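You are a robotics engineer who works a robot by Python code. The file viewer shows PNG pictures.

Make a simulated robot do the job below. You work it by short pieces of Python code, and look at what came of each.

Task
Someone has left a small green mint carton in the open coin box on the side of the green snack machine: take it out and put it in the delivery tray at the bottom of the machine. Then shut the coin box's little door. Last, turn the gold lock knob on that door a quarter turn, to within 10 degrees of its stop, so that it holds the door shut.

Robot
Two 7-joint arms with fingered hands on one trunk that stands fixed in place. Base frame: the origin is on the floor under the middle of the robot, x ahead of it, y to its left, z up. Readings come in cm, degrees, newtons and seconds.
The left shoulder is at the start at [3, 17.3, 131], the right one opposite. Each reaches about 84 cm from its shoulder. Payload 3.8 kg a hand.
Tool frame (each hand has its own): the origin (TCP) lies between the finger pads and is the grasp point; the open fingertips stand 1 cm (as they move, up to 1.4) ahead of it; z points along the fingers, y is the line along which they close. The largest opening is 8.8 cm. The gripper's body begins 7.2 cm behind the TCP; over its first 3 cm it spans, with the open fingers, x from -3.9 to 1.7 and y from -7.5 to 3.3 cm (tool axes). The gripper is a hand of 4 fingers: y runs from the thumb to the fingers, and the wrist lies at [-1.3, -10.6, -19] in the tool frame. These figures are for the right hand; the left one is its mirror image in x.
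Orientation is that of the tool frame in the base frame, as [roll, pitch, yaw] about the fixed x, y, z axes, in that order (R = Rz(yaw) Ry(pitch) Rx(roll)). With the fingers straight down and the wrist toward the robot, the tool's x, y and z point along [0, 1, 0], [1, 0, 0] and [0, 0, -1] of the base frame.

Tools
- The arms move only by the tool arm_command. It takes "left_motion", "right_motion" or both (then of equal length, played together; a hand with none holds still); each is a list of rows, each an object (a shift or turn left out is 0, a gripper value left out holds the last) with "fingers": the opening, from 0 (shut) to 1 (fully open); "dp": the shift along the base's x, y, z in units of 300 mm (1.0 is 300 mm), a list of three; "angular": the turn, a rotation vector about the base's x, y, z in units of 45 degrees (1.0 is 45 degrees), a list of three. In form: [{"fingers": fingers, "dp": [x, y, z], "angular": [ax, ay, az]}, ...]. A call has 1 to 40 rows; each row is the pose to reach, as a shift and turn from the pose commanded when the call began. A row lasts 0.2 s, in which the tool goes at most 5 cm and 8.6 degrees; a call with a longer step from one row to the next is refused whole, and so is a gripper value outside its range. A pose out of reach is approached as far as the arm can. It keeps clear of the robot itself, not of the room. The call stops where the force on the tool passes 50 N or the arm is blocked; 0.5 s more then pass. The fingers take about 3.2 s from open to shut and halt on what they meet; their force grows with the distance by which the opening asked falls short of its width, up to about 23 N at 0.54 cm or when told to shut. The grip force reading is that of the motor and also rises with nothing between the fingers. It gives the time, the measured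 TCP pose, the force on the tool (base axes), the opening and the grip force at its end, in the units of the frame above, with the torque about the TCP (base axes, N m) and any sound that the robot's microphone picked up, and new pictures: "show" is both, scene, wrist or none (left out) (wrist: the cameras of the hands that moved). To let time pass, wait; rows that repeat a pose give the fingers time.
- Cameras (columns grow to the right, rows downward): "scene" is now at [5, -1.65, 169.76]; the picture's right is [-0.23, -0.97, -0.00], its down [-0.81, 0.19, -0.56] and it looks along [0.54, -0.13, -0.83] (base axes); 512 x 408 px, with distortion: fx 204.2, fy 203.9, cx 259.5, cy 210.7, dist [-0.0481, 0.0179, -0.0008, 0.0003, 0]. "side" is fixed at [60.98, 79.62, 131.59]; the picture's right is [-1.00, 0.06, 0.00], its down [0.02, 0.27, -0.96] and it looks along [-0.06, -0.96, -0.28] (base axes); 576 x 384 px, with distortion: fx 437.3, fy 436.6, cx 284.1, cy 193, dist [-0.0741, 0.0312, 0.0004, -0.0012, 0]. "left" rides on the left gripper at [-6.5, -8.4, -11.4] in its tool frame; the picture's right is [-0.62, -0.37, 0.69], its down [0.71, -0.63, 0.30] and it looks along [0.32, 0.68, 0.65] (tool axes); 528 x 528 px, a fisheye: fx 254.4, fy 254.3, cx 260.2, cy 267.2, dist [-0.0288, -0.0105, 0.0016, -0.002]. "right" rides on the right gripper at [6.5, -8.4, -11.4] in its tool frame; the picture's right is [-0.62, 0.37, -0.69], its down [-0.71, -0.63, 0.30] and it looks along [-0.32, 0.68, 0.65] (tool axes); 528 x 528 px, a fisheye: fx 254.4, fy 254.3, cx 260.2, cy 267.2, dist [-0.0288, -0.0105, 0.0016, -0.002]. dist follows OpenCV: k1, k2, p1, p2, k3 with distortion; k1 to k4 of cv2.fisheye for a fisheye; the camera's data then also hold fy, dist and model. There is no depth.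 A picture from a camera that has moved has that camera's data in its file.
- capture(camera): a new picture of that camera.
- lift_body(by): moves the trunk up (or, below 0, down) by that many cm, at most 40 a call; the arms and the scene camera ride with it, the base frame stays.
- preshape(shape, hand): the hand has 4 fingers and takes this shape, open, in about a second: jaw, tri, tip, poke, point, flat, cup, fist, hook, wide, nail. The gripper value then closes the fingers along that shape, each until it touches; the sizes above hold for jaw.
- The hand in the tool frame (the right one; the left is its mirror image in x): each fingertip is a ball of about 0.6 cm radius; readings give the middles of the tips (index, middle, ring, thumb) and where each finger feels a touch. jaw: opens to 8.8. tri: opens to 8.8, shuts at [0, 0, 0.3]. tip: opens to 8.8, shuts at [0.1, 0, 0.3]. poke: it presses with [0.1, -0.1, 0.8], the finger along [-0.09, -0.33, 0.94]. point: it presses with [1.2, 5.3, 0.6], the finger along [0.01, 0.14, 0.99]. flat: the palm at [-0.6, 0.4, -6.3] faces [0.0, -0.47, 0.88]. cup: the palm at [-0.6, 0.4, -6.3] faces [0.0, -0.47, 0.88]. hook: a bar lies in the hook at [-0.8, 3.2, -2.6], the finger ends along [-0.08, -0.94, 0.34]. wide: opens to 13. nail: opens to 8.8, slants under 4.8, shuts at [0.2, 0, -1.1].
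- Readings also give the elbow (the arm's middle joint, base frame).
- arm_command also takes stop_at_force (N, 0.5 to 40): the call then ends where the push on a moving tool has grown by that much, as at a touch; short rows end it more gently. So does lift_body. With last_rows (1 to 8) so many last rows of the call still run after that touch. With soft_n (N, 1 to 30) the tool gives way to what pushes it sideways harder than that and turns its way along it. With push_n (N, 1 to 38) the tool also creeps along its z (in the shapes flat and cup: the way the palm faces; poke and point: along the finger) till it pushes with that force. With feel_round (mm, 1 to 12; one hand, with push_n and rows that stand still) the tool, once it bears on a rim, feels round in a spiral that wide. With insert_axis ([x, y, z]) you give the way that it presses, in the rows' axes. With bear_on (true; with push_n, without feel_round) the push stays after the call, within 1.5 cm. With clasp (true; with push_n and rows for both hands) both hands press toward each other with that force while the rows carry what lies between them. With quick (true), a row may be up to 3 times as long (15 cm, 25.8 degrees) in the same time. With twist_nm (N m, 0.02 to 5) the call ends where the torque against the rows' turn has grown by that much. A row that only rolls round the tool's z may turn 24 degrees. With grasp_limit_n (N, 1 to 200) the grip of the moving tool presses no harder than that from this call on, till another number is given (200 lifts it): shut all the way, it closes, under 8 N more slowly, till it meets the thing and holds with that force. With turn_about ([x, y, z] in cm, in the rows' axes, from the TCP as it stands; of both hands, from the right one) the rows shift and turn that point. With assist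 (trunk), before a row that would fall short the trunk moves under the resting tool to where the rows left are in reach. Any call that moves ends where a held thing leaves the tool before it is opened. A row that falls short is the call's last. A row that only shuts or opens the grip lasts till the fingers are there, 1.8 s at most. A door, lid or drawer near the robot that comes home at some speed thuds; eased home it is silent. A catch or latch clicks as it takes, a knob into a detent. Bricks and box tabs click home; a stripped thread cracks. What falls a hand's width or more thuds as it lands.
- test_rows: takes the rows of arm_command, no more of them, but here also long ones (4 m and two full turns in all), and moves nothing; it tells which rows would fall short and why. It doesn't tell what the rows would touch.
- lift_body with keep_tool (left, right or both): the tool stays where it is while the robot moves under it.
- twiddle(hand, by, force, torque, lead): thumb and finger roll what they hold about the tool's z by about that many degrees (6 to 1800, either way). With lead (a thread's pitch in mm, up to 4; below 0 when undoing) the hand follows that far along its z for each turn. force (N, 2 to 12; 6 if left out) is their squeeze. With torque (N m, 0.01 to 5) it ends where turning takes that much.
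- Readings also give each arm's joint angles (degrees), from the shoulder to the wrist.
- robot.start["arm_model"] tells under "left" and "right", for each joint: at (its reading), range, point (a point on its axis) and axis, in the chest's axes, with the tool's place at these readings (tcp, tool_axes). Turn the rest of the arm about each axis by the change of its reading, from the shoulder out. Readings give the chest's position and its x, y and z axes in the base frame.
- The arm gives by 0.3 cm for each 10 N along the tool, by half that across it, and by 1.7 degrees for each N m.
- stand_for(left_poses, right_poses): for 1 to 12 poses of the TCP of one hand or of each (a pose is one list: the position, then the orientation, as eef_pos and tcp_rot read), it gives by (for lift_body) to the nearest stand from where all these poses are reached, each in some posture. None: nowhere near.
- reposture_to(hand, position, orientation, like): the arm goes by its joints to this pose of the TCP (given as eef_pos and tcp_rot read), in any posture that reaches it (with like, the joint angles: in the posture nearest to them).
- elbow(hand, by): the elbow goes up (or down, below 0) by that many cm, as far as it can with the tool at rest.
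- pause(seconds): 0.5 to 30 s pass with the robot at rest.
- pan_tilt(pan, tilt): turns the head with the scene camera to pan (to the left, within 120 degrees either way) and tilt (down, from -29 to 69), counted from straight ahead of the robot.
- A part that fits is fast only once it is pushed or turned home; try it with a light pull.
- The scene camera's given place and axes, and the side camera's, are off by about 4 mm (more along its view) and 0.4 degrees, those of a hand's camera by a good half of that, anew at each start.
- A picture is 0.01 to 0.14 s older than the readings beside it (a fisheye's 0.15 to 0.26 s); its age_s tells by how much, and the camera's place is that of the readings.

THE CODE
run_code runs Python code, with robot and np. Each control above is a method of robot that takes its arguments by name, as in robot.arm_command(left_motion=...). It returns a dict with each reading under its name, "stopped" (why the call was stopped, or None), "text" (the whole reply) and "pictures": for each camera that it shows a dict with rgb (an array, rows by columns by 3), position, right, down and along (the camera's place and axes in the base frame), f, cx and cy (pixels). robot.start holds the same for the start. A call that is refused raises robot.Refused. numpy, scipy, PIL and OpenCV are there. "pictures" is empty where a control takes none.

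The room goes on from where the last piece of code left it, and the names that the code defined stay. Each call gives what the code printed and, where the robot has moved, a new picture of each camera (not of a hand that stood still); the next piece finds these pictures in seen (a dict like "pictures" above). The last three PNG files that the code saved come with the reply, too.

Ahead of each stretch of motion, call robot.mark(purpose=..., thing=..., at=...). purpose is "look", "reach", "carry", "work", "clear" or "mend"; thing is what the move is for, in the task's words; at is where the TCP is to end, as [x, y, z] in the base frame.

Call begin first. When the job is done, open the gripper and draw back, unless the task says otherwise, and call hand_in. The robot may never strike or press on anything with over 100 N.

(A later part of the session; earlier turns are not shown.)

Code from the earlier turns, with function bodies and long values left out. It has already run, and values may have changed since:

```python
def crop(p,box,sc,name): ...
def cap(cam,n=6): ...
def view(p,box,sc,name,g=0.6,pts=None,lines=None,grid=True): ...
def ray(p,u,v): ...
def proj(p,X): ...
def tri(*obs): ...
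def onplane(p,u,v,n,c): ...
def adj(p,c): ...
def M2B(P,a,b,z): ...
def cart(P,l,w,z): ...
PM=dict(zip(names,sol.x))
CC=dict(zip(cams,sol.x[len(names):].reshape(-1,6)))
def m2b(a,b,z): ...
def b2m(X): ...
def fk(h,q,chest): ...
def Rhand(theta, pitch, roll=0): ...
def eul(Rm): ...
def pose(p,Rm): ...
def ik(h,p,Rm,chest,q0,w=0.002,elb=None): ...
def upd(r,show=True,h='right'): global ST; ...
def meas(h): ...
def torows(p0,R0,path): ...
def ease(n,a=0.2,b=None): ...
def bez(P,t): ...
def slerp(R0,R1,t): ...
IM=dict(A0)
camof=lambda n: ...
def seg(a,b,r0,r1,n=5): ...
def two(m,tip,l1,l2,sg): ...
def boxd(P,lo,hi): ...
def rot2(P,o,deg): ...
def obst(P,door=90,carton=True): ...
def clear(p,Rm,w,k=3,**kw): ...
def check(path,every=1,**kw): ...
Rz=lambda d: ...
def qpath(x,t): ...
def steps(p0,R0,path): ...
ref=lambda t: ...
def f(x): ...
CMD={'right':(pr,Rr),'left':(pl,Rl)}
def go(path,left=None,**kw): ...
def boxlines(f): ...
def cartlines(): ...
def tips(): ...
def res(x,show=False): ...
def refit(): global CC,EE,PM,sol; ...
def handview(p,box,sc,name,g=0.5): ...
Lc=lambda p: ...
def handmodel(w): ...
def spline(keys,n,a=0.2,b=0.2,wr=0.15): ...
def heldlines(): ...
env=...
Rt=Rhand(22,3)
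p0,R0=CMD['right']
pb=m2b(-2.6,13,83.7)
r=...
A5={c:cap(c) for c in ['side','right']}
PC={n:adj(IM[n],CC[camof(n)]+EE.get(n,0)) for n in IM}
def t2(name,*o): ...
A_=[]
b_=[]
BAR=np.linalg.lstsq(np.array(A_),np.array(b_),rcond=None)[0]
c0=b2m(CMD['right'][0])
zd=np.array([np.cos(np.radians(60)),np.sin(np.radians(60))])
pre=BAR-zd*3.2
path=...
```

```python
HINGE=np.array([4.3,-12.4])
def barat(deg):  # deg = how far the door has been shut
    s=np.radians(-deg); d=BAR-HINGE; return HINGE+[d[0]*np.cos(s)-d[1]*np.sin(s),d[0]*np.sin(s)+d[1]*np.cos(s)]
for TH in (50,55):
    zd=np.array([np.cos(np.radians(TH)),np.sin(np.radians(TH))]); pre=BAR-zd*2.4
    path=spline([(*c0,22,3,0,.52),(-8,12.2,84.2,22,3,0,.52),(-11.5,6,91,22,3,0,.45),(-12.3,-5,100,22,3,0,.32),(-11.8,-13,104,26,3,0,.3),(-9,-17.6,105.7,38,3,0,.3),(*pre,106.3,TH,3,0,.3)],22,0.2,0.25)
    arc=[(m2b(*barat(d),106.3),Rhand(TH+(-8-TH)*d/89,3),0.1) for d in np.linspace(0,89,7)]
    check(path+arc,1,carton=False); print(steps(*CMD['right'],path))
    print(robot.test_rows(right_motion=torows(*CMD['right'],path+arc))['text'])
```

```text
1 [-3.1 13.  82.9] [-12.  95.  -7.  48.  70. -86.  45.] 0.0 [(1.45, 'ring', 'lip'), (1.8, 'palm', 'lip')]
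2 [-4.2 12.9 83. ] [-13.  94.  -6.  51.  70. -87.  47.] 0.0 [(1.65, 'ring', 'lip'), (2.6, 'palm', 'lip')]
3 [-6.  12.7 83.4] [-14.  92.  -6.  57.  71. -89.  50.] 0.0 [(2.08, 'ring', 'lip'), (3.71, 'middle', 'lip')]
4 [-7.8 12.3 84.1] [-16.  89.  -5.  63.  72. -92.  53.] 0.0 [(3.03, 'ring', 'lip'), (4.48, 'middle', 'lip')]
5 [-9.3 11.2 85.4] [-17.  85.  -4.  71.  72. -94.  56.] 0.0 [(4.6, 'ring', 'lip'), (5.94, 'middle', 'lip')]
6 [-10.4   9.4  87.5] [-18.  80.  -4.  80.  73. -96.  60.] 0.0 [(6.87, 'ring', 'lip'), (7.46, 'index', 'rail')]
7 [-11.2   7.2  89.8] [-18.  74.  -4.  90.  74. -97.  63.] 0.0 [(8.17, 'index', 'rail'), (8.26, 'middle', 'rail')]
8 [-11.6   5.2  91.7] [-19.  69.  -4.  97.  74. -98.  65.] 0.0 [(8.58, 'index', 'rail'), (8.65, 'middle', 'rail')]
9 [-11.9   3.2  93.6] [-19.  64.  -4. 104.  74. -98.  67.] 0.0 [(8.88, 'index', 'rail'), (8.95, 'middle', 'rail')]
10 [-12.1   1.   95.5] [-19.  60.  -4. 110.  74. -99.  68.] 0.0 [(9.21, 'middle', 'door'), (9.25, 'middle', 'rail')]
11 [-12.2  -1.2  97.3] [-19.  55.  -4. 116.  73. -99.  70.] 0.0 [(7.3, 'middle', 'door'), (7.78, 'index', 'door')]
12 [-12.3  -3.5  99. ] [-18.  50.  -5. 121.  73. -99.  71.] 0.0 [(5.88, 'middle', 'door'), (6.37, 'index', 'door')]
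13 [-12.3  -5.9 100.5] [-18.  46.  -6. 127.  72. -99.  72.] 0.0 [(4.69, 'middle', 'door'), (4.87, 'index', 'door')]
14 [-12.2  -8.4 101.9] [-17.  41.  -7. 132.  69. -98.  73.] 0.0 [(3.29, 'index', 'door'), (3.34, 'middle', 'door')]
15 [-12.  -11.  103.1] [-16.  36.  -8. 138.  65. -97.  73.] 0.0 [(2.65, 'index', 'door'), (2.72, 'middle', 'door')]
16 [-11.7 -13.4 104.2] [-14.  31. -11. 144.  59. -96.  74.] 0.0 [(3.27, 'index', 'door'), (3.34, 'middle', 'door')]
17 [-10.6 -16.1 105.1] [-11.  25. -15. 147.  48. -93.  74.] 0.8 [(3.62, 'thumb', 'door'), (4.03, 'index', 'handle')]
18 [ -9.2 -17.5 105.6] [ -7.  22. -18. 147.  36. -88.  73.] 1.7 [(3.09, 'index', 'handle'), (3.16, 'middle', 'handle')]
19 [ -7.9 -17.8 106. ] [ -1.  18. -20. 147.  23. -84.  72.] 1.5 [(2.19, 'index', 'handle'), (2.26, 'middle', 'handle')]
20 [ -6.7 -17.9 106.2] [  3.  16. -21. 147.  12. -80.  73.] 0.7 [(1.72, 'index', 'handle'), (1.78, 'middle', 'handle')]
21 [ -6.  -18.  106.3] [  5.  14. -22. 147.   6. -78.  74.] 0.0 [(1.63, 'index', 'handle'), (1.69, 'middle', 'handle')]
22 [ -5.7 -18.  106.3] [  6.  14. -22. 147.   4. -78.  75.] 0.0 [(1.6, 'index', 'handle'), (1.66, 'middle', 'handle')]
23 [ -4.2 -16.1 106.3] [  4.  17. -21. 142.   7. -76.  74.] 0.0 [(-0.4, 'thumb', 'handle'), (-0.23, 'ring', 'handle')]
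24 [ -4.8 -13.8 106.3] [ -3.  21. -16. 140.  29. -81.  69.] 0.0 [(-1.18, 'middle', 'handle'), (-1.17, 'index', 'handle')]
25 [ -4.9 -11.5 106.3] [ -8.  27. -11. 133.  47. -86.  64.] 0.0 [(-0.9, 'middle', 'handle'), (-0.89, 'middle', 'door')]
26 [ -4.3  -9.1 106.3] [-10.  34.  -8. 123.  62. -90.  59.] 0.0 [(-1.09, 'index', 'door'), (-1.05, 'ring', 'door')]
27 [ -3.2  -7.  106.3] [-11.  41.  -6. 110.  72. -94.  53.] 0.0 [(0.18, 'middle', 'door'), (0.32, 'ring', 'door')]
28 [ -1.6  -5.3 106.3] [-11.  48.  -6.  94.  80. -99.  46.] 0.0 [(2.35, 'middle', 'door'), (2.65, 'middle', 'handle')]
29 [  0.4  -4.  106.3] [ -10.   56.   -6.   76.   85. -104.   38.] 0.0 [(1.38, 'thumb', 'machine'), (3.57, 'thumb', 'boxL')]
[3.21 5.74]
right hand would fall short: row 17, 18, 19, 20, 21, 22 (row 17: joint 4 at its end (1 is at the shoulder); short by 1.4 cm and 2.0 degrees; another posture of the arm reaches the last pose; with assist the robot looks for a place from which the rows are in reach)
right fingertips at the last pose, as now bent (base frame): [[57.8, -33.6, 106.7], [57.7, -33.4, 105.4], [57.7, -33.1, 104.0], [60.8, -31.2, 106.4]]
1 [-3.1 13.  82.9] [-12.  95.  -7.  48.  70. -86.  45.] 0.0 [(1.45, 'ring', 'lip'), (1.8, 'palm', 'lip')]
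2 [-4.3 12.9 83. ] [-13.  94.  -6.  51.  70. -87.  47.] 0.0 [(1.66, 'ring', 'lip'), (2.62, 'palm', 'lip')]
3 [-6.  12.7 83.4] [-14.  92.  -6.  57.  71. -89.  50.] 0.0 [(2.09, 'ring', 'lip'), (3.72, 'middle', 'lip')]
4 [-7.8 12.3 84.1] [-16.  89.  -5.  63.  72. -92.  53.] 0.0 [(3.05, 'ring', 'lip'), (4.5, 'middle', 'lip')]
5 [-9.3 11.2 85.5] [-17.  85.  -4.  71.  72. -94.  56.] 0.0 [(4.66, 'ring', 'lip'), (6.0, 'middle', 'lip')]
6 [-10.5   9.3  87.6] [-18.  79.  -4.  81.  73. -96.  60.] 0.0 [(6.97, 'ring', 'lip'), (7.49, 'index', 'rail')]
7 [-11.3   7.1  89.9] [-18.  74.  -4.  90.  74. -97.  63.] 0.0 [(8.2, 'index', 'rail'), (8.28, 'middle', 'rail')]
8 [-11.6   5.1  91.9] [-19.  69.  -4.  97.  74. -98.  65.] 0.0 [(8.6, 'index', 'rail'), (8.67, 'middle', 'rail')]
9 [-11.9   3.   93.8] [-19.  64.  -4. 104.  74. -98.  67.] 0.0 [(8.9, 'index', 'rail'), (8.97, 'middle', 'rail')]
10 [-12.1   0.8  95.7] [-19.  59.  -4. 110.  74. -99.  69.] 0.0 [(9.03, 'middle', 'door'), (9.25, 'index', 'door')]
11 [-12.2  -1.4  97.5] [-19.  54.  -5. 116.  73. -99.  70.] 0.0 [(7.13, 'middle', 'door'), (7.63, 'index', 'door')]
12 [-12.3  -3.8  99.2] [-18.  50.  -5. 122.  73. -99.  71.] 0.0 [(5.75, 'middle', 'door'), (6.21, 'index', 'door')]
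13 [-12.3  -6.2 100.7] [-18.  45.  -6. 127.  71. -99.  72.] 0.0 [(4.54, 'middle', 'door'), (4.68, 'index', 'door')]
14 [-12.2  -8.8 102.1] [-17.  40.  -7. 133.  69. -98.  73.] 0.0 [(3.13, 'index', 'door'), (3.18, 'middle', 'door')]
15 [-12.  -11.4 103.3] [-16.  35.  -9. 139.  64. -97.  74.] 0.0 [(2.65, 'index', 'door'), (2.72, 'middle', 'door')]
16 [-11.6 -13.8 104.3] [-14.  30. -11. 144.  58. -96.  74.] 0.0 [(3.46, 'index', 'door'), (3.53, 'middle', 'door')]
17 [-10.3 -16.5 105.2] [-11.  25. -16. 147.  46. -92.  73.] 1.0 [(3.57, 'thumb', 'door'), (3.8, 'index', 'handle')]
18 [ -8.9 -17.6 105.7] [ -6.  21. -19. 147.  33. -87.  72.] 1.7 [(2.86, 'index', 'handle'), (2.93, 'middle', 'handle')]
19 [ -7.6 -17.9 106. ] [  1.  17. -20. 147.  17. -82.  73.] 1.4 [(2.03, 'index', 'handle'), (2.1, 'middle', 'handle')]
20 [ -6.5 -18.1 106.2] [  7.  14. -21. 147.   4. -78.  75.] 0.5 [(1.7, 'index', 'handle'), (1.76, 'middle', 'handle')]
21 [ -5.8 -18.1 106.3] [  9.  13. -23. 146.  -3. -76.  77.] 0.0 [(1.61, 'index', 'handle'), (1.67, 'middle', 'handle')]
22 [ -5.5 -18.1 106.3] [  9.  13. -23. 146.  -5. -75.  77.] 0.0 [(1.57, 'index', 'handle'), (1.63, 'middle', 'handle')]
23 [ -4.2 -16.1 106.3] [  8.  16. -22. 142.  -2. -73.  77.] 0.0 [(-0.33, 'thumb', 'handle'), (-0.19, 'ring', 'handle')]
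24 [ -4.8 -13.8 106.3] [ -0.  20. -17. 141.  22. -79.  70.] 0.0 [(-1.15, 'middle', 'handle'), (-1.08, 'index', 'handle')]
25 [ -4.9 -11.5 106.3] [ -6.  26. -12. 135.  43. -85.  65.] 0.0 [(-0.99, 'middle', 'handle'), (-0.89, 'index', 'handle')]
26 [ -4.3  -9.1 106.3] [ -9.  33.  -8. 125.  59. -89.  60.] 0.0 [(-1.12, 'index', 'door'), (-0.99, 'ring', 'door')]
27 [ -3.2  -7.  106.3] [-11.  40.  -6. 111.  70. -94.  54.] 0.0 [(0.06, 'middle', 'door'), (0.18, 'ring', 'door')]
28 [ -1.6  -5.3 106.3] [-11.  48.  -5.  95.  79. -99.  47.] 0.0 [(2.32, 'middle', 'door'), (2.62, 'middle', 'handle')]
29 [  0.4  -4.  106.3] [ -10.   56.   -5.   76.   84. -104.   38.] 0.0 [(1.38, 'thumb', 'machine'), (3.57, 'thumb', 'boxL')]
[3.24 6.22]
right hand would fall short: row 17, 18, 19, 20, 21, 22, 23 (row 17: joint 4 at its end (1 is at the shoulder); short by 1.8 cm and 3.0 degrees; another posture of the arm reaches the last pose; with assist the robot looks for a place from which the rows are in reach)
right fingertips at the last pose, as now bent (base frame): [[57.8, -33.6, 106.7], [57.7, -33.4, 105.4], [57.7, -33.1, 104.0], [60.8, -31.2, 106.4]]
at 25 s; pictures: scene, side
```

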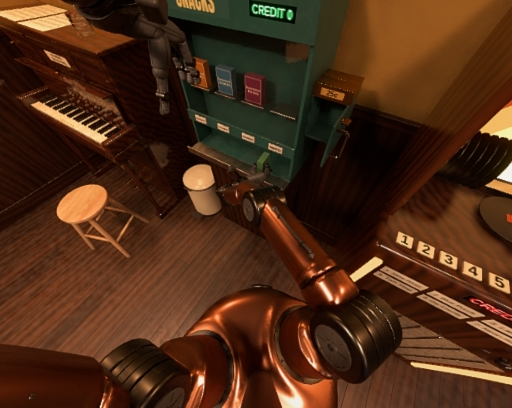

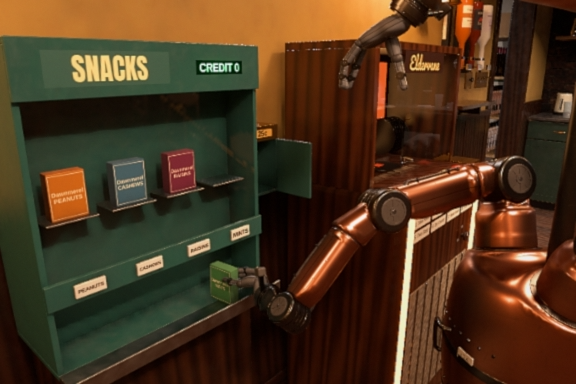

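```python
p0,R0=CMD['right']; pe=m2b(-11.5,11.3,84.8)
robot.mark(purpose='clear',thing='small green mint carton',at=pe.round(1).tolist())
path=[(p0,R0,0.52)]+[(bez([p0,m2b(-7,12.5,83.3),pe],t),slerp(R0,Rhand(22,3),t),0.52) for t in ease(6,0.35,0.25)]
r=go(path)
if not r['stopped']:
    robot.mark(purpose='reach',thing="coin box's little door",at=m2b(*BAR,106.3).round(1).tolist())
    r=upd(robot.lift_body(by=15))
    CMD={'right':meas('right'),'left':meas('left')}
    c0=b2m(CMD['right'][0]); TH=62
    zd=np.array([np.cos(np.radians(TH)),np.sin(np.radians(TH))]); pre=BAR-zd*2.6
    path=spline([(*c0,22,3,0,.52),(-12.6,-2,103,32,3,0,.4),(-12.4,-13,105.5,46,3,0,.34),(-9,-18.3,106.2,57,3,0,.34),(*pre,106.3,TH,3,0,.34)],15,0.2,0.3)
    arc=[(m2b(*barat(d),106.3),Rhand(TH+(-8-TH)*d/89,3),0.1) for d in np.linspace(0,89,7)]
    kn=[(m2b(-2,-6,108),Rhand(0,0,-40),0.3),(m2b(2.4,-8.6,110.3),Rhand(0,0,-90),0.3),(m2b(2.4,-8.6,110.3),Rhand(0,0,0),0.3)]
    check(path+arc+kn,1,carton=False); print(steps(*CMD['right'],path))
    print(robot.test_rows(right_motion=torows(*CMD['right'],path+arc+kn))['text'])
```

```text
time: 28.1
right_eef_pos: [61.36, -13.04, 84.84]
right_tcp_rot: [-175.5, -87.1, -27.4]
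right_wrist_force: [0.1, -1.0, -0.7]
right_torque: [-0.04, -0.02, 0.0]
right_grip_width: 4.64
right_grasp_force: 0.0
right_shape: jaw
right_fingertips: [[0.55, 2.94, 0.41], [-0.92, 2.84, 0.33], [-2.35, 2.95, 0.11], [0.01, -3.01, 0.23]]
right_joint angles: [-18.0, 85.9, -3.2, 72.6, 73.4, -96.2, 57.7]
right_elbow: [33.76, -7.85, 108.07]
right joints allow a turn about the tool's z of: [180.0, -280.0]
chest position: [0.01, 0.05, 106.11]
stopped: None | machine frame TCP [-11.32  11.24  84.84]
off aim [ 0.08 -0.17  0.04] [-0.   0.1  0.2]
time: 30.5
left_eef_pos: [41.01, 3.12, 143.89]
left_tcp_rot: [180.0, -0.1, 60.2]
left_wrist_force: [0.3, 0.6, 0.6]
left_torque: [-0.03, -0.05, -0.01]
left_grip_width: 8.76
left_grasp_force: 0.1
left_shape: jaw
left_fingertips: [[-0.42, 4.87, 0.28], [0.91, 4.96, 0.32], [2.33, 5.0, 0.04], [0.01, -4.99, 0.12]]
left_joint angles: [-35.5, 6.2, 1.2, 81.0, -19.5, 67.6, 4.6]
left_elbow: [8.71, 24.25, 152.08]
right_eef_pos: [61.29, -12.98, 99.56]
right_tcp_rot: [-175.5, -87.1, -27.4]
right_wrist_force: [-0.9, 0.5, -0.6]
right_torque: [0.01, -0.02, 0.0]
right_grip_width: 4.64
right_grasp_force: 0.0
right_shape: jaw
right_fingertips: [[0.55, 2.94, 0.41], [-0.92, 2.84, 0.33], [-2.35, 2.95, 0.11], [0.01, -3.01, 0.23]]
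right_joint angles: [-18.1, 86.0, -3.3, 72.5, 73.5, -96.1, 57.8]
right_elbow: [33.81, -7.67, 123.4]
trunk travel left (down, up): [-21.7, 37.3]
chest position: [-0.1, 0.02, 120.94]
chest axes: [[1.0, 0.0, -0.0005], [0.0, 1.0, -0.0001], [0.0005, 0.0001, 1.0]]
head pan, tilt: [-13.2, 56.1]
machine frame TCP [-11.41  11.23  99.56]
1 [-11.5  10.7  99.7] [-18.  85.  -3.  74.  73. -96.  59.] 0.0 [(9.09, 'ring', 'rail'), (9.24, 'middle', 'rail')]
2 [-11.7   9.2 100.1] [-18.  83.  -4.  80.  73. -96.  62.] 0.0 [(9.41, 'ring', 'rail'), (9.6, 'middle', 'rail')]
3 [-12.    6.7 100.8] [-17.  78.  -4.  90.  71. -97.  67.] 0.0 [(9.91, 'ring', 'rail'), (9.93, 'index', 'machine')]
4 [-12.3   3.7 101.6] [-17.  74.  -5. 100.  69. -97.  73.] 0.0 [(10.21, 'index', 'machine'), (10.27, 'middle', 'machine')]
5 [-12.5   0.7 102.3] [-16.  71.  -7. 110.  65. -98.  79.] 0.0 [(8.23, 'middle', 'door'), (8.74, 'index', 'door')]
6 [-12.6  -2.4 103.1] [-15.  67.  -9. 118.  61. -98.  84.] 0.0 [(5.9, 'middle', 'door'), (6.44, 'index', 'door')]
7 [-12.6  -5.4 103.9] [-13.  65. -12. 127.  55. -99.  89.] 0.0 [(4.15, 'middle', 'door'), (4.6, 'index', 'door')]
8 [-12.5  -8.5 104.6] [ -12.   62.  -16.  134.   48. -101.   95.] 0.0 [(3.04, 'middle', 'door'), (3.12, 'index', 'door')]
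9 [-12.5 -11.5 105.2] [  -9.   61.  -21.  140.   38. -104.   99.] 0.0 [(2.49, 'index', 'door'), (2.55, 'middle', 'door')]
10 [-12.1 -14.5 105.7] [  -7.   61.  -29.  145.   27. -108.  103.] 0.0 [(3.49, 'index', 'door'), (3.56, 'middle', 'door')]
11 [-10.3 -17.5 106.1] [  -3.   61.  -39.  145.   12. -110.  107.] 0.0 [(3.48, 'index', 'handle'), (3.54, 'middle', 'handle')]
12 [ -8.6 -18.3 106.2] [  -2.   60.  -45.  142.    3. -108.  109.] 0.0 [(2.46, 'index', 'handle'), (2.53, 'middle', 'handle')]
13 [ -6.9 -18.4 106.3] [  -1.   60.  -48.  139.   -2. -106.  110.] 0.0 [(1.82, 'index', 'handle'), (1.88, 'middle', 'handle')]
14 [ -5.8 -18.4 106.3] [  -0.   60.  -49.  136.   -4. -105.  110.] 0.0 [(1.76, 'index', 'handle'), (1.83, 'middle', 'handle')]
15 [ -5.4 -18.4 106.3] [  -0.   60.  -50.  135.   -5. -104.  111.] 0.0 [(1.78, 'index', 'handle'), (1.84, 'middle', 'handle')]
16 [ -4.2 -16.1 106.3] [  -2.   60.  -48.  132.   -3. -100.  110.] 0.0 [(-0.23, 'thumb', 'handle'), (-0.12, 'ring', 'handle')]
17 [ -4.8 -13.8 106.3] [ -8.  59. -39. 134.  18. -94. 104.] 0.0 [(-1.18, 'index', 'handle'), (-1.17, 'ring', 'handle')]
18 [ -4.9 -11.5 106.3] [-12.  58. -30. 129.  38. -88.  96.] 0.0 [(-1.12, 'middle', 'handle'), (-1.02, 'index', 'handle')]
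19 [ -4.3  -9.1 106.3] [-14.  60. -24. 120.  57. -86.  86.] 0.0 [(-1.07, 'index', 'door'), (-0.93, 'ring', 'door')]
20 [ -3.2  -7.  106.3] [-14.  63. -19. 106.  72. -86.  74.] 0.0 [(-0.09, 'middle', 'door'), (0.01, 'ring', 'door')]
21 [ -1.6  -5.3 106.3] [-12.  68. -15.  89.  83. -90.  62.] 0.0 [(2.27, 'middle', 'door'), (2.57, 'middle', 'handle')]
22 [  0.4  -4.  106.3] [ -9.  76. -13.  68.  91. -97.  50.] 0.0 [(1.38, 'thumb', 'machine'), (3.57, 'thumb', 'boxL')]
23 [ -2.  -6. 108.] [ -15.   77.  -27.   89.   78. -104.   38.] 0.0 [(0.64, 'ring', 'door'), (1.04, 'ring', 'handle')]
24 [  2.4  -8.6 110.3] [ -18.   83.  -49.   99.   59. -100.   13.] 0.0 [(-0.56, 'palm', 'door'), (-0.51, 'ring', 'door')]
25 [  2.4  -8.6 110.3] [-14.  65. -25.  88.  86. -85.  60.] 0.0 [(-1.15, 'middle', 'knob'), (-1.09, 'middle', 'door')]
[3.53 5.55]
every row is in reach
right fingertips at the last pose, as now bent (base frame): [[55.3, -39.2, 111.0], [55.3, -39.1, 109.6], [55.1, -38.9, 108.2], [59.4, -34.9, 110.5]]
at 30 s; pictures: scene, right, left, side
```

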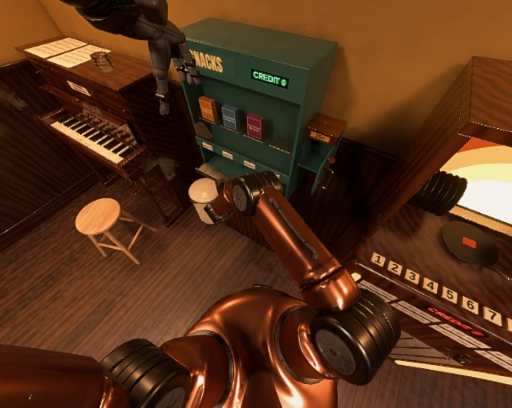

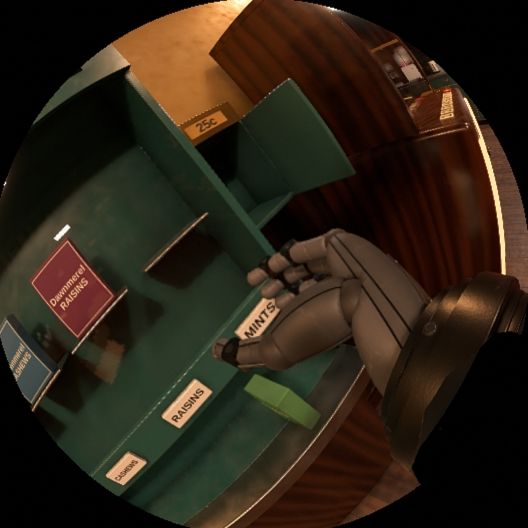

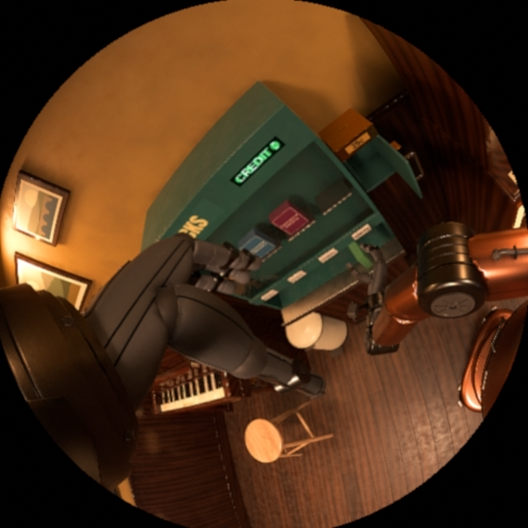

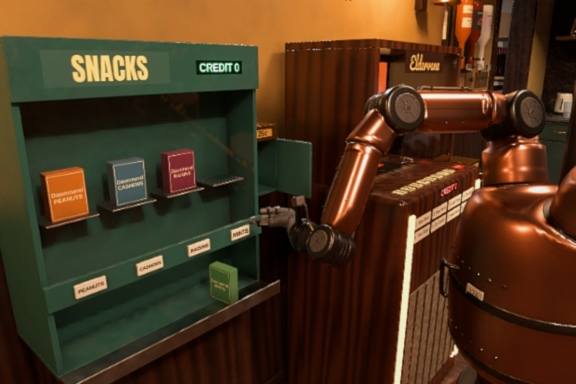

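```python
r=go(path)
A6={c:cap(c) for c in ['left','right','scene']}
bl=[(m2b(*BAR,101.5),m2b(*BAR,109))]
view(adj(A6['right'],CC['right']),(130,150,400,420),3.7,'a.png',g=0.5,lines=bl,pts=tips())
view(adj(A6['left'],CC['left']),(330,100,480,250),6,'b.png',g=0.5,lines=bl,pts=tips())
```

```text
time: 33.9
right_eef_pos: [44.56, -38.22, 106.48]
right_tcp_rot: [179.0, -86.8, 18.0]
right_wrist_force: [0.2, 0.5, 0.0]
right_torque: [0.01, 0.03, -0.02]
right_grip_width: 3.06
right_grasp_force: 0.1
right_shape: jaw
right_fingertips: [[0.52, 2.1, 0.28], [-0.94, 2.09, 0.31], [-2.28, 2.03, -0.06], [-0.01, -2.12, 0.17]]
right_joint angles: [-1.9, 61.3, -51.7, 136.0, -4.0, -104.4, 112.4]
right_elbow: [32.3, -23.74, 132.95]
right joints allow a turn about the tool's z of: [70.0, -70.0]
chest position: [0.13, 0.05, 120.84]
stopped: None | machine frame TCP [ -5.47 -18.46 106.48]
off aim [-0.1   0.04  0.18] [-0.2 -0.2 -0. ]
at 34 s; pictures: scene, right, side, a.png, b.png
```

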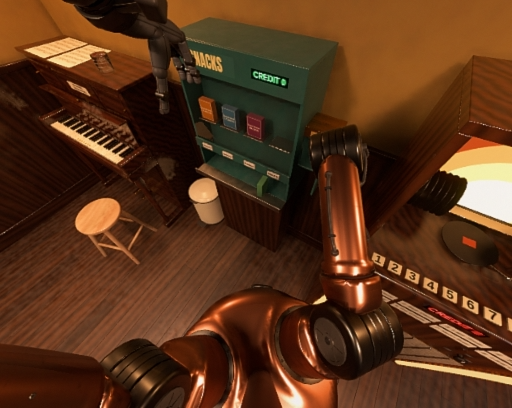

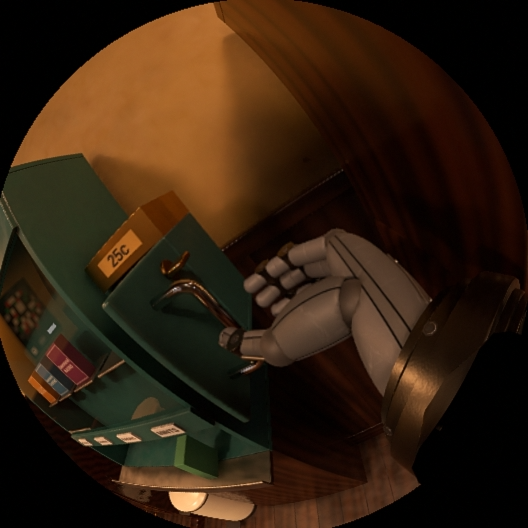

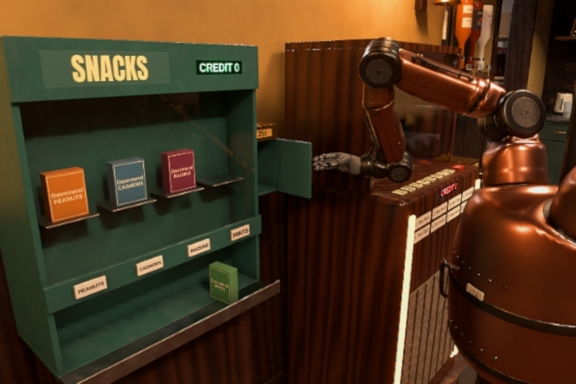

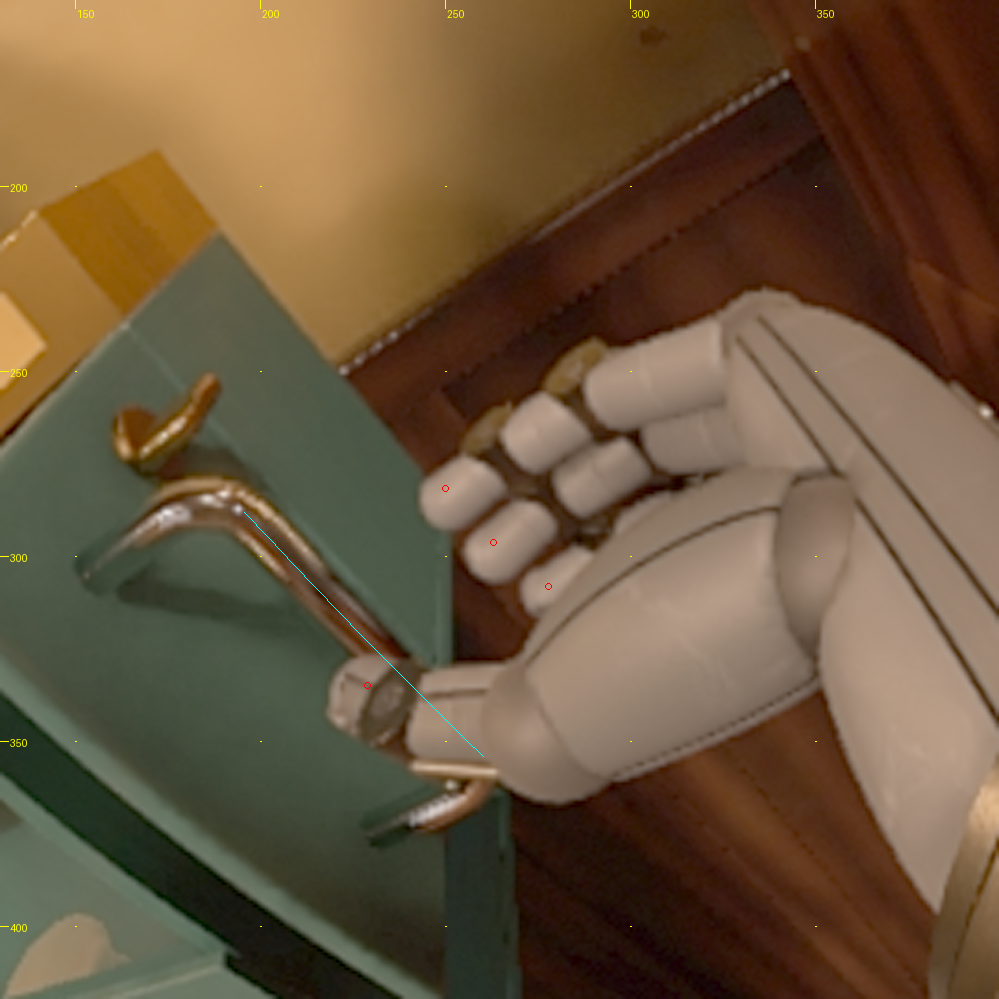

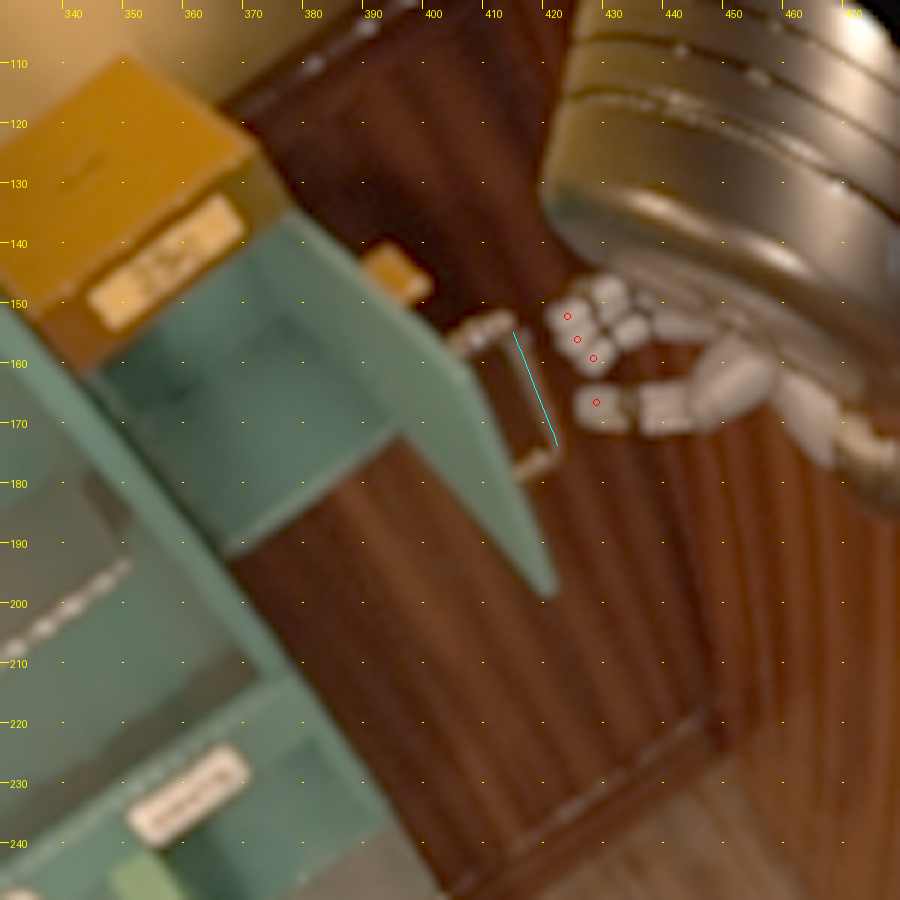

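```python
p0,R0=CMD['right']; Rh=Rhand(TH,2); ph=m2b(*BAR,106.0)+Rh[:,2]*0.1
path=[(p0+(ph-p0)*t,slerp(R0,Rh,t),0.34-0.07*t) for t in ease(4,0.3,0.4)]+[(ph,Rh,0.0)]
r=go(path,grasp_limit_n=9)
A7={c:cap(c) for c in ['left','right']}
view(adj(A7['right'],CC['right']),(130,150,400,420),3.7,'a.png',g=0.5)
view(adj(A7['left'],CC['left']),(330,100,480,250),6,'b.png',g=0.5,lines=bl)
```

```text
time: 36.5
right_eef_pos: [47.34, -37.33, 106.19]
right_tcp_rot: [171.7, -87.9, 25.8]
right_wrist_force: [2.3, -0.6, 0.6]
right_torque: [-0.13, 0.02, -0.02]
right_grip_width: 0.44
right_grasp_force: 8.8
right_shape: jaw
right_fingertips: [[0.49, 0.78, 0.38], [-0.93, 0.77, 0.36], [-2.39, 0.76, 0.03], [-0.02, -0.91, 0.18]]
right_touch: [[0.5, 0.44, 0.18], [-0.92, 0.34, 0.19], [-2.39, 0.52, 0.13], [0.01, -0.45, 0.11]]
right_joint angles: [-3.1, 61.4, -49.0, 132.1, -1.6, -100.7, 111.1]
right_elbow: [32.74, -23.08, 133.19]
right joints allow a turn about the tool's z of: [70.0, -20.0]
chest position: [0.15, 0.04, 120.84]
stopped: None | machine frame TCP [ -4.13 -15.87 106.19]
off aim [0.1  0.14 0.19] [ 0.3 -0.1 -0.3]
at 36 s; pictures: scene, right, side, a.png, b.png
```

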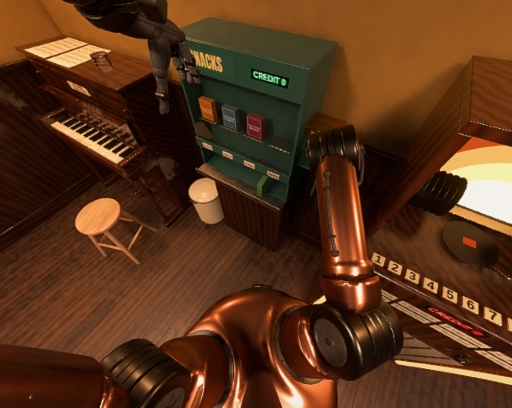

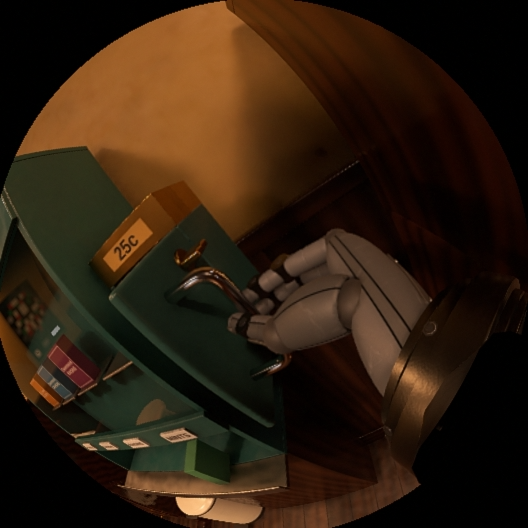

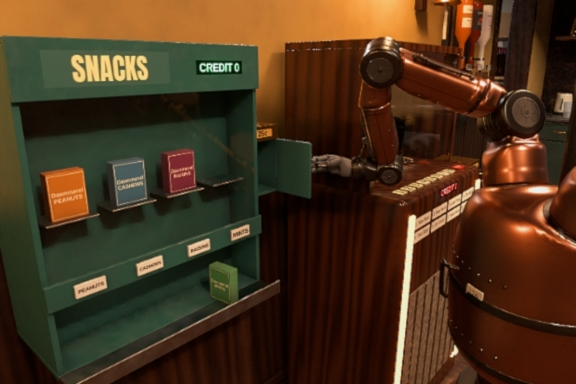

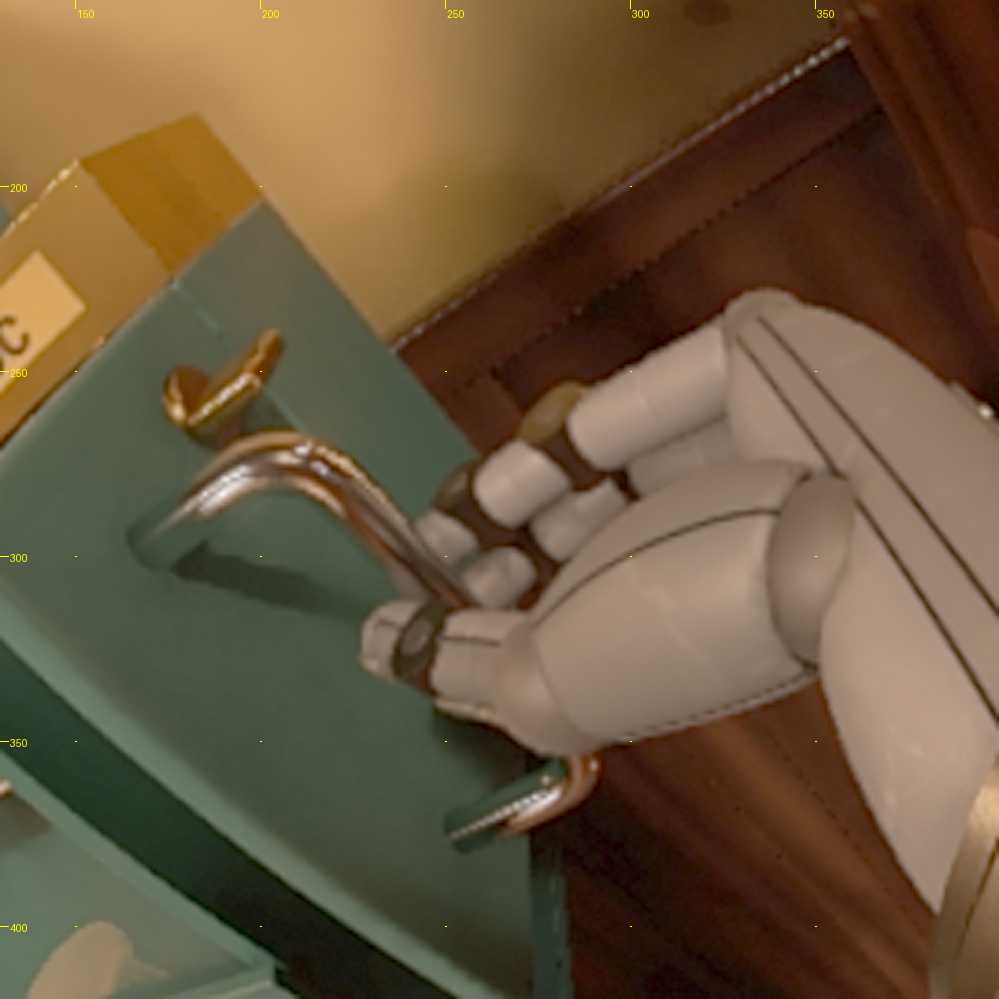

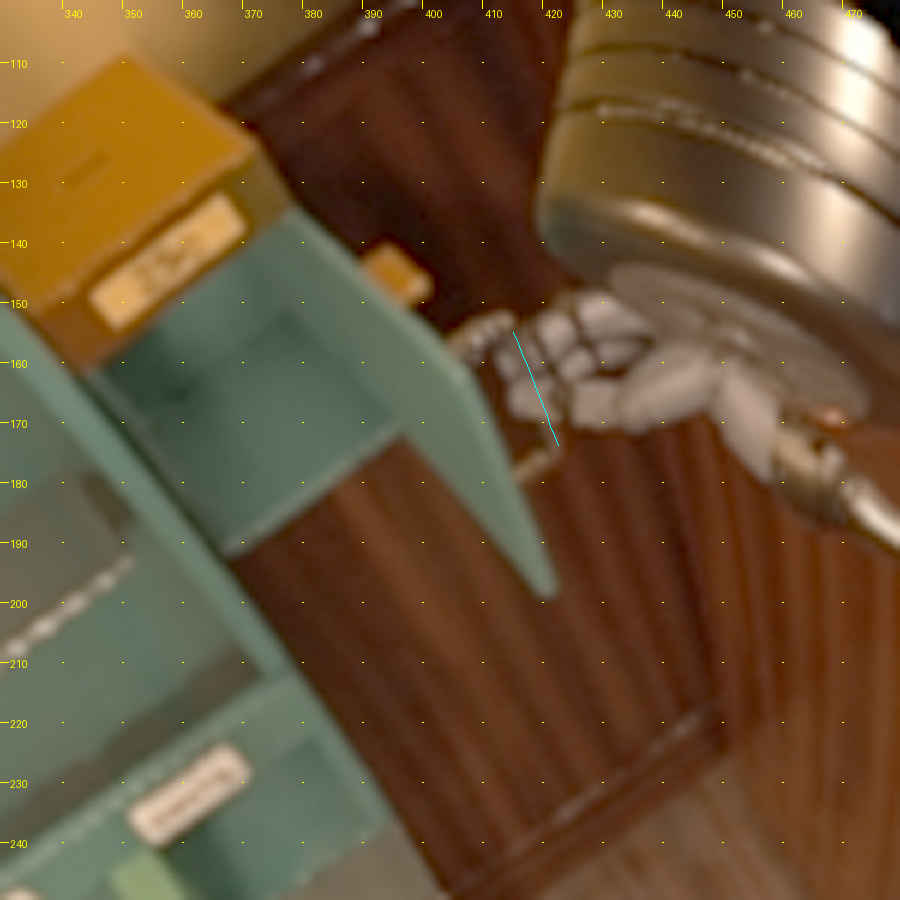

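```python
def doorpose(d,off=(0,0)):
    Rm=Rhand(TH+(-8-TH)*d/89,2); return m2b(*(barat(d)+off),106.0)+Rm[:,2]*0.1,Rm,None
robot.mark(purpose='work',thing="coin box's little door",at=doorpose(89)[0].round(1).tolist())
path=[doorpose(72*t) for t in ease(12,0.2,0.25)]
print(steps(*CMD['right'],path)); tr=robot.test_rows(right_motion=torows(*CMD['right'],path+[doorpose(92)]))['text']; print(tr)
if tr.startswith('every'): r=go(path)
A7={c:cap(c) for c in ['left','right']}
view(adj(A7['right'],CC['right']),(60,150,400,450),3,'a.png',g=0.5)
view(adj(A7['left'],CC['left']),(310,100,460,250),6,'b.png',g=0.5)
```

```text
[1.24 6.07]
every row is in reach
right fingertips at the last pose, as now bent (base frame): [[59.1, -33.2, 106.7], [58.9, -33.1, 105.3], [58.8, -32.9, 103.8], [60.3, -32.1, 106.2]]
time: 39.2
right_eef_pos: [56.23, -31.66, 106.2]
right_tcp_rot: [179.2, -87.4, -38.7]
right_wrist_force: [0.2, -4.7, 1.5]
right_torque: [-0.04, 0.04, 0.03]
right_grip_width: 0.45
right_grasp_force: 9.2
right_shape: jaw
right_fingertips: [[0.56, 0.55, 0.28], [-0.93, 0.49, 0.22], [-2.32, 0.68, -0.04], [0.09, -0.25, 0.06]]
right_touch: [[0.74, 0.92, -0.98], -, [-2.25, 0.74, -0.67], -]
right_joint angles: [-15.3, 68.3, -20.4, 92.1, 84.5, -86.6, 65.1]
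right_elbow: [33.3, -13.74, 131.45]
right joints allow a turn about the tool's z of: [190.0, -340.0]
chest position: [0.12, -0.0, 120.85]
stopped: None | machine frame TCP [ -1.83  -5.58 106.2 ]
off aim [-0.11 -0.01  0.2 ] [-0.  -0.6 -0. ]
at 39 s; pictures: scene, right, side, a.png, b.png
```

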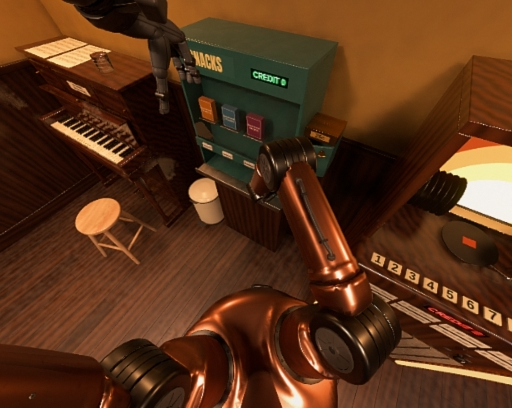

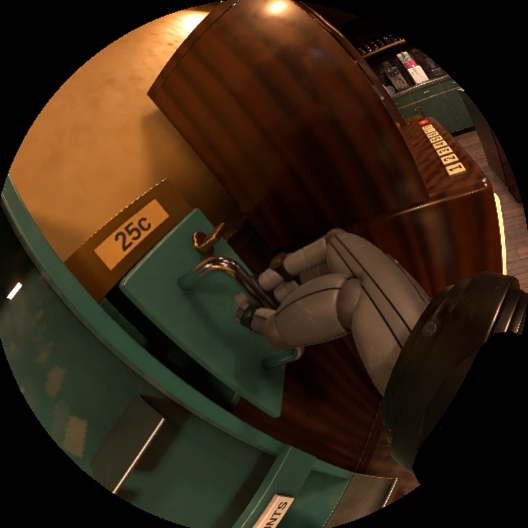

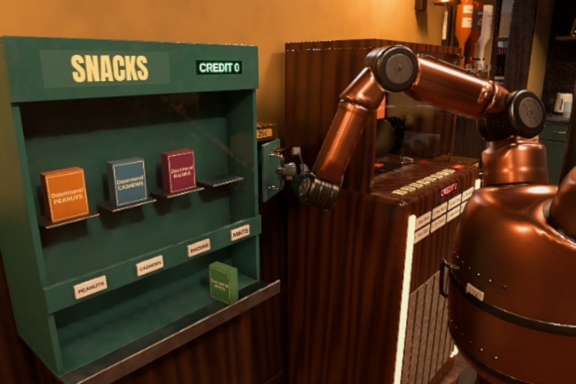

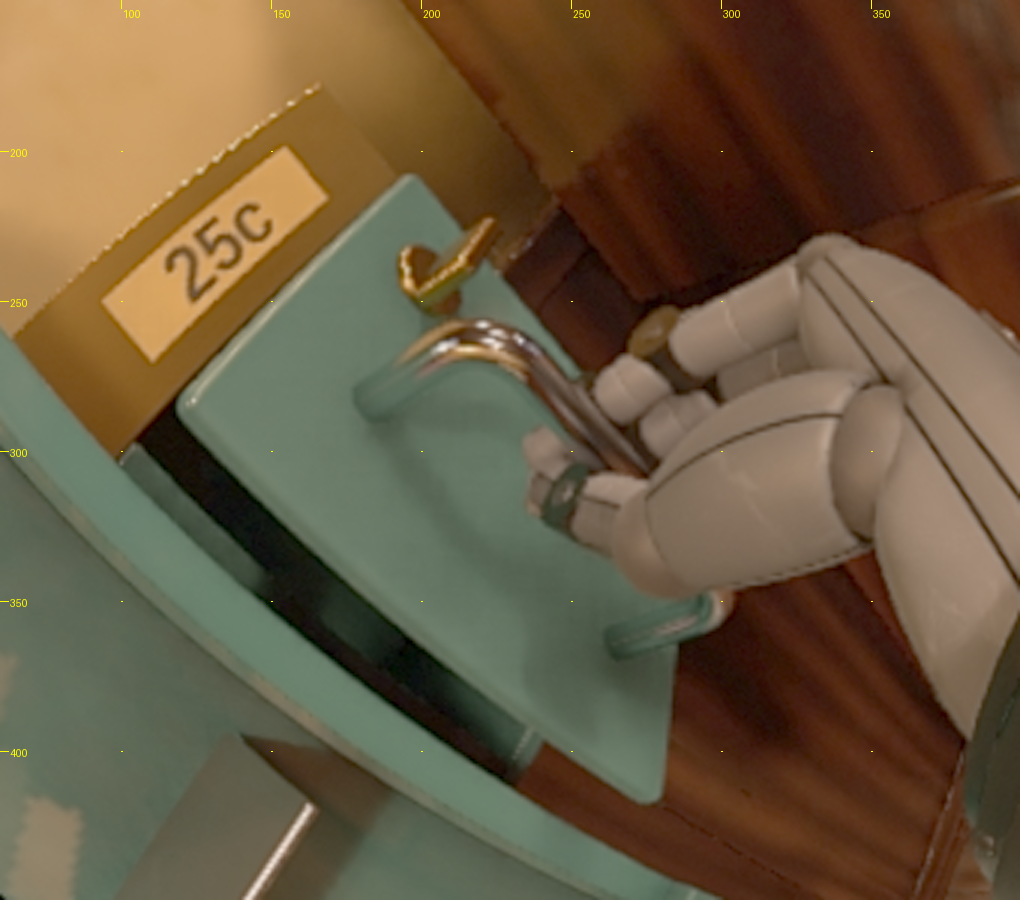

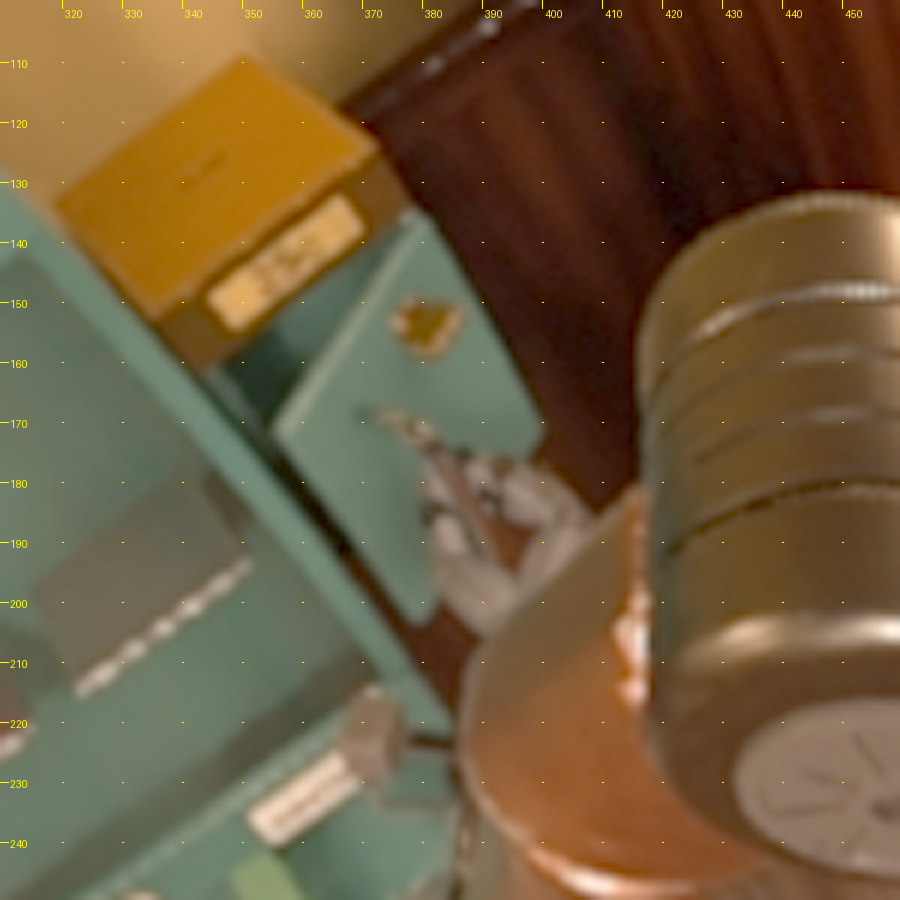

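```python
p0,R0=CMD['right']; Rd=Rhand(16,2)
pm=m2b(1.9,-3.95,106)
path=[(bez([p0,m2b(0.1,-5.4,106),pm],t),slerp(R0,Rhand(14,2),t),None) for t in ease(6,0.25,0.3)]
pe=m2b(3.8,-3.35,106)
path2=[(pm+(pe-pm)*t,slerp(Rhand(14,2),Rd,t),None) for t in np.linspace(0,1,9)[1:]]
for w in (0,2.4): print([c for c in clear(m2b(3.1,-3.5,106),Rd,w,14,door=1,carton=False) if c[2] not in('handle','door')])
robot.mark(purpose='work',thing="coin box's little door",at=m2b(3.1,-3.5,106).round(1).tolist())
r=go(path)
if not r['stopped'] and np.linalg.norm(r['right_wrist_force'])<6: r=go(path2,stop_at_force=4)
A8={c:cap(c) for c in ['left','right']}
view(adj(A8['right'],CC['right']),(60,150,400,450),3,'a.png',g=0.5)
view(adj(A8['left'],CC['left']),(310,100,440,230),7,'b.png',g=0.5)
```

```text
[(1.26, 'thumb', 'machine'), (1.58, 'index', 'knob'), (1.58, 'thumb', 'boxL'), (2.46, 'index', 'boxL'), (2.48, 'middle', 'boxL'), (2.7, 'ring', 'boxL')]
[(0.9, 'thumb', 'machine'), (1.24, 'thumb', 'boxL'), (1.5, 'index', 'knob'), (2.95, 'middle', 'knob'), (3.5, 'index', 'boxL')]
time: 40.2
right_eef_pos: [58.53, -32.82, 106.27]
right_tcp_rot: [179.6, -87.9, -33.4]
right_wrist_force: [0.5, 0.5, 1.0]
right_torque: [0.01, 0.02, -0.02]
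right_grip_width: 0.0
right_grasp_force: 5.0
right_shape: jaw
right_fingertips: [[0.52, 0.51, 0.34], [-0.93, 0.39, 0.41], [-2.37, 0.24, 0.17], [-0.02, -0.48, 0.35]]
right_joint angles: [-14.1, 68.0, -22.2, 91.8, 77.9, -82.4, 65.8]
right_elbow: [33.63, -14.22, 131.58]
right joints allow a turn about the tool's z of: [200.0, -340.0]
chest position: [0.13, 0.06, 120.85]
stopped in row 4 (right hand): the held thing left the tool; the commanded pose is now the measured one
stopped: stopped in row 4 (right hand): the held thing left the tool; the commanded pose is now the measured one | machine frame TCP [  0.62  -4.78 106.27]
off aim [-1.49  0.31  0.27] [-3.  -0.1  0.1]
at 40 s; pictures: scene, right, side, a.png, b.png
```

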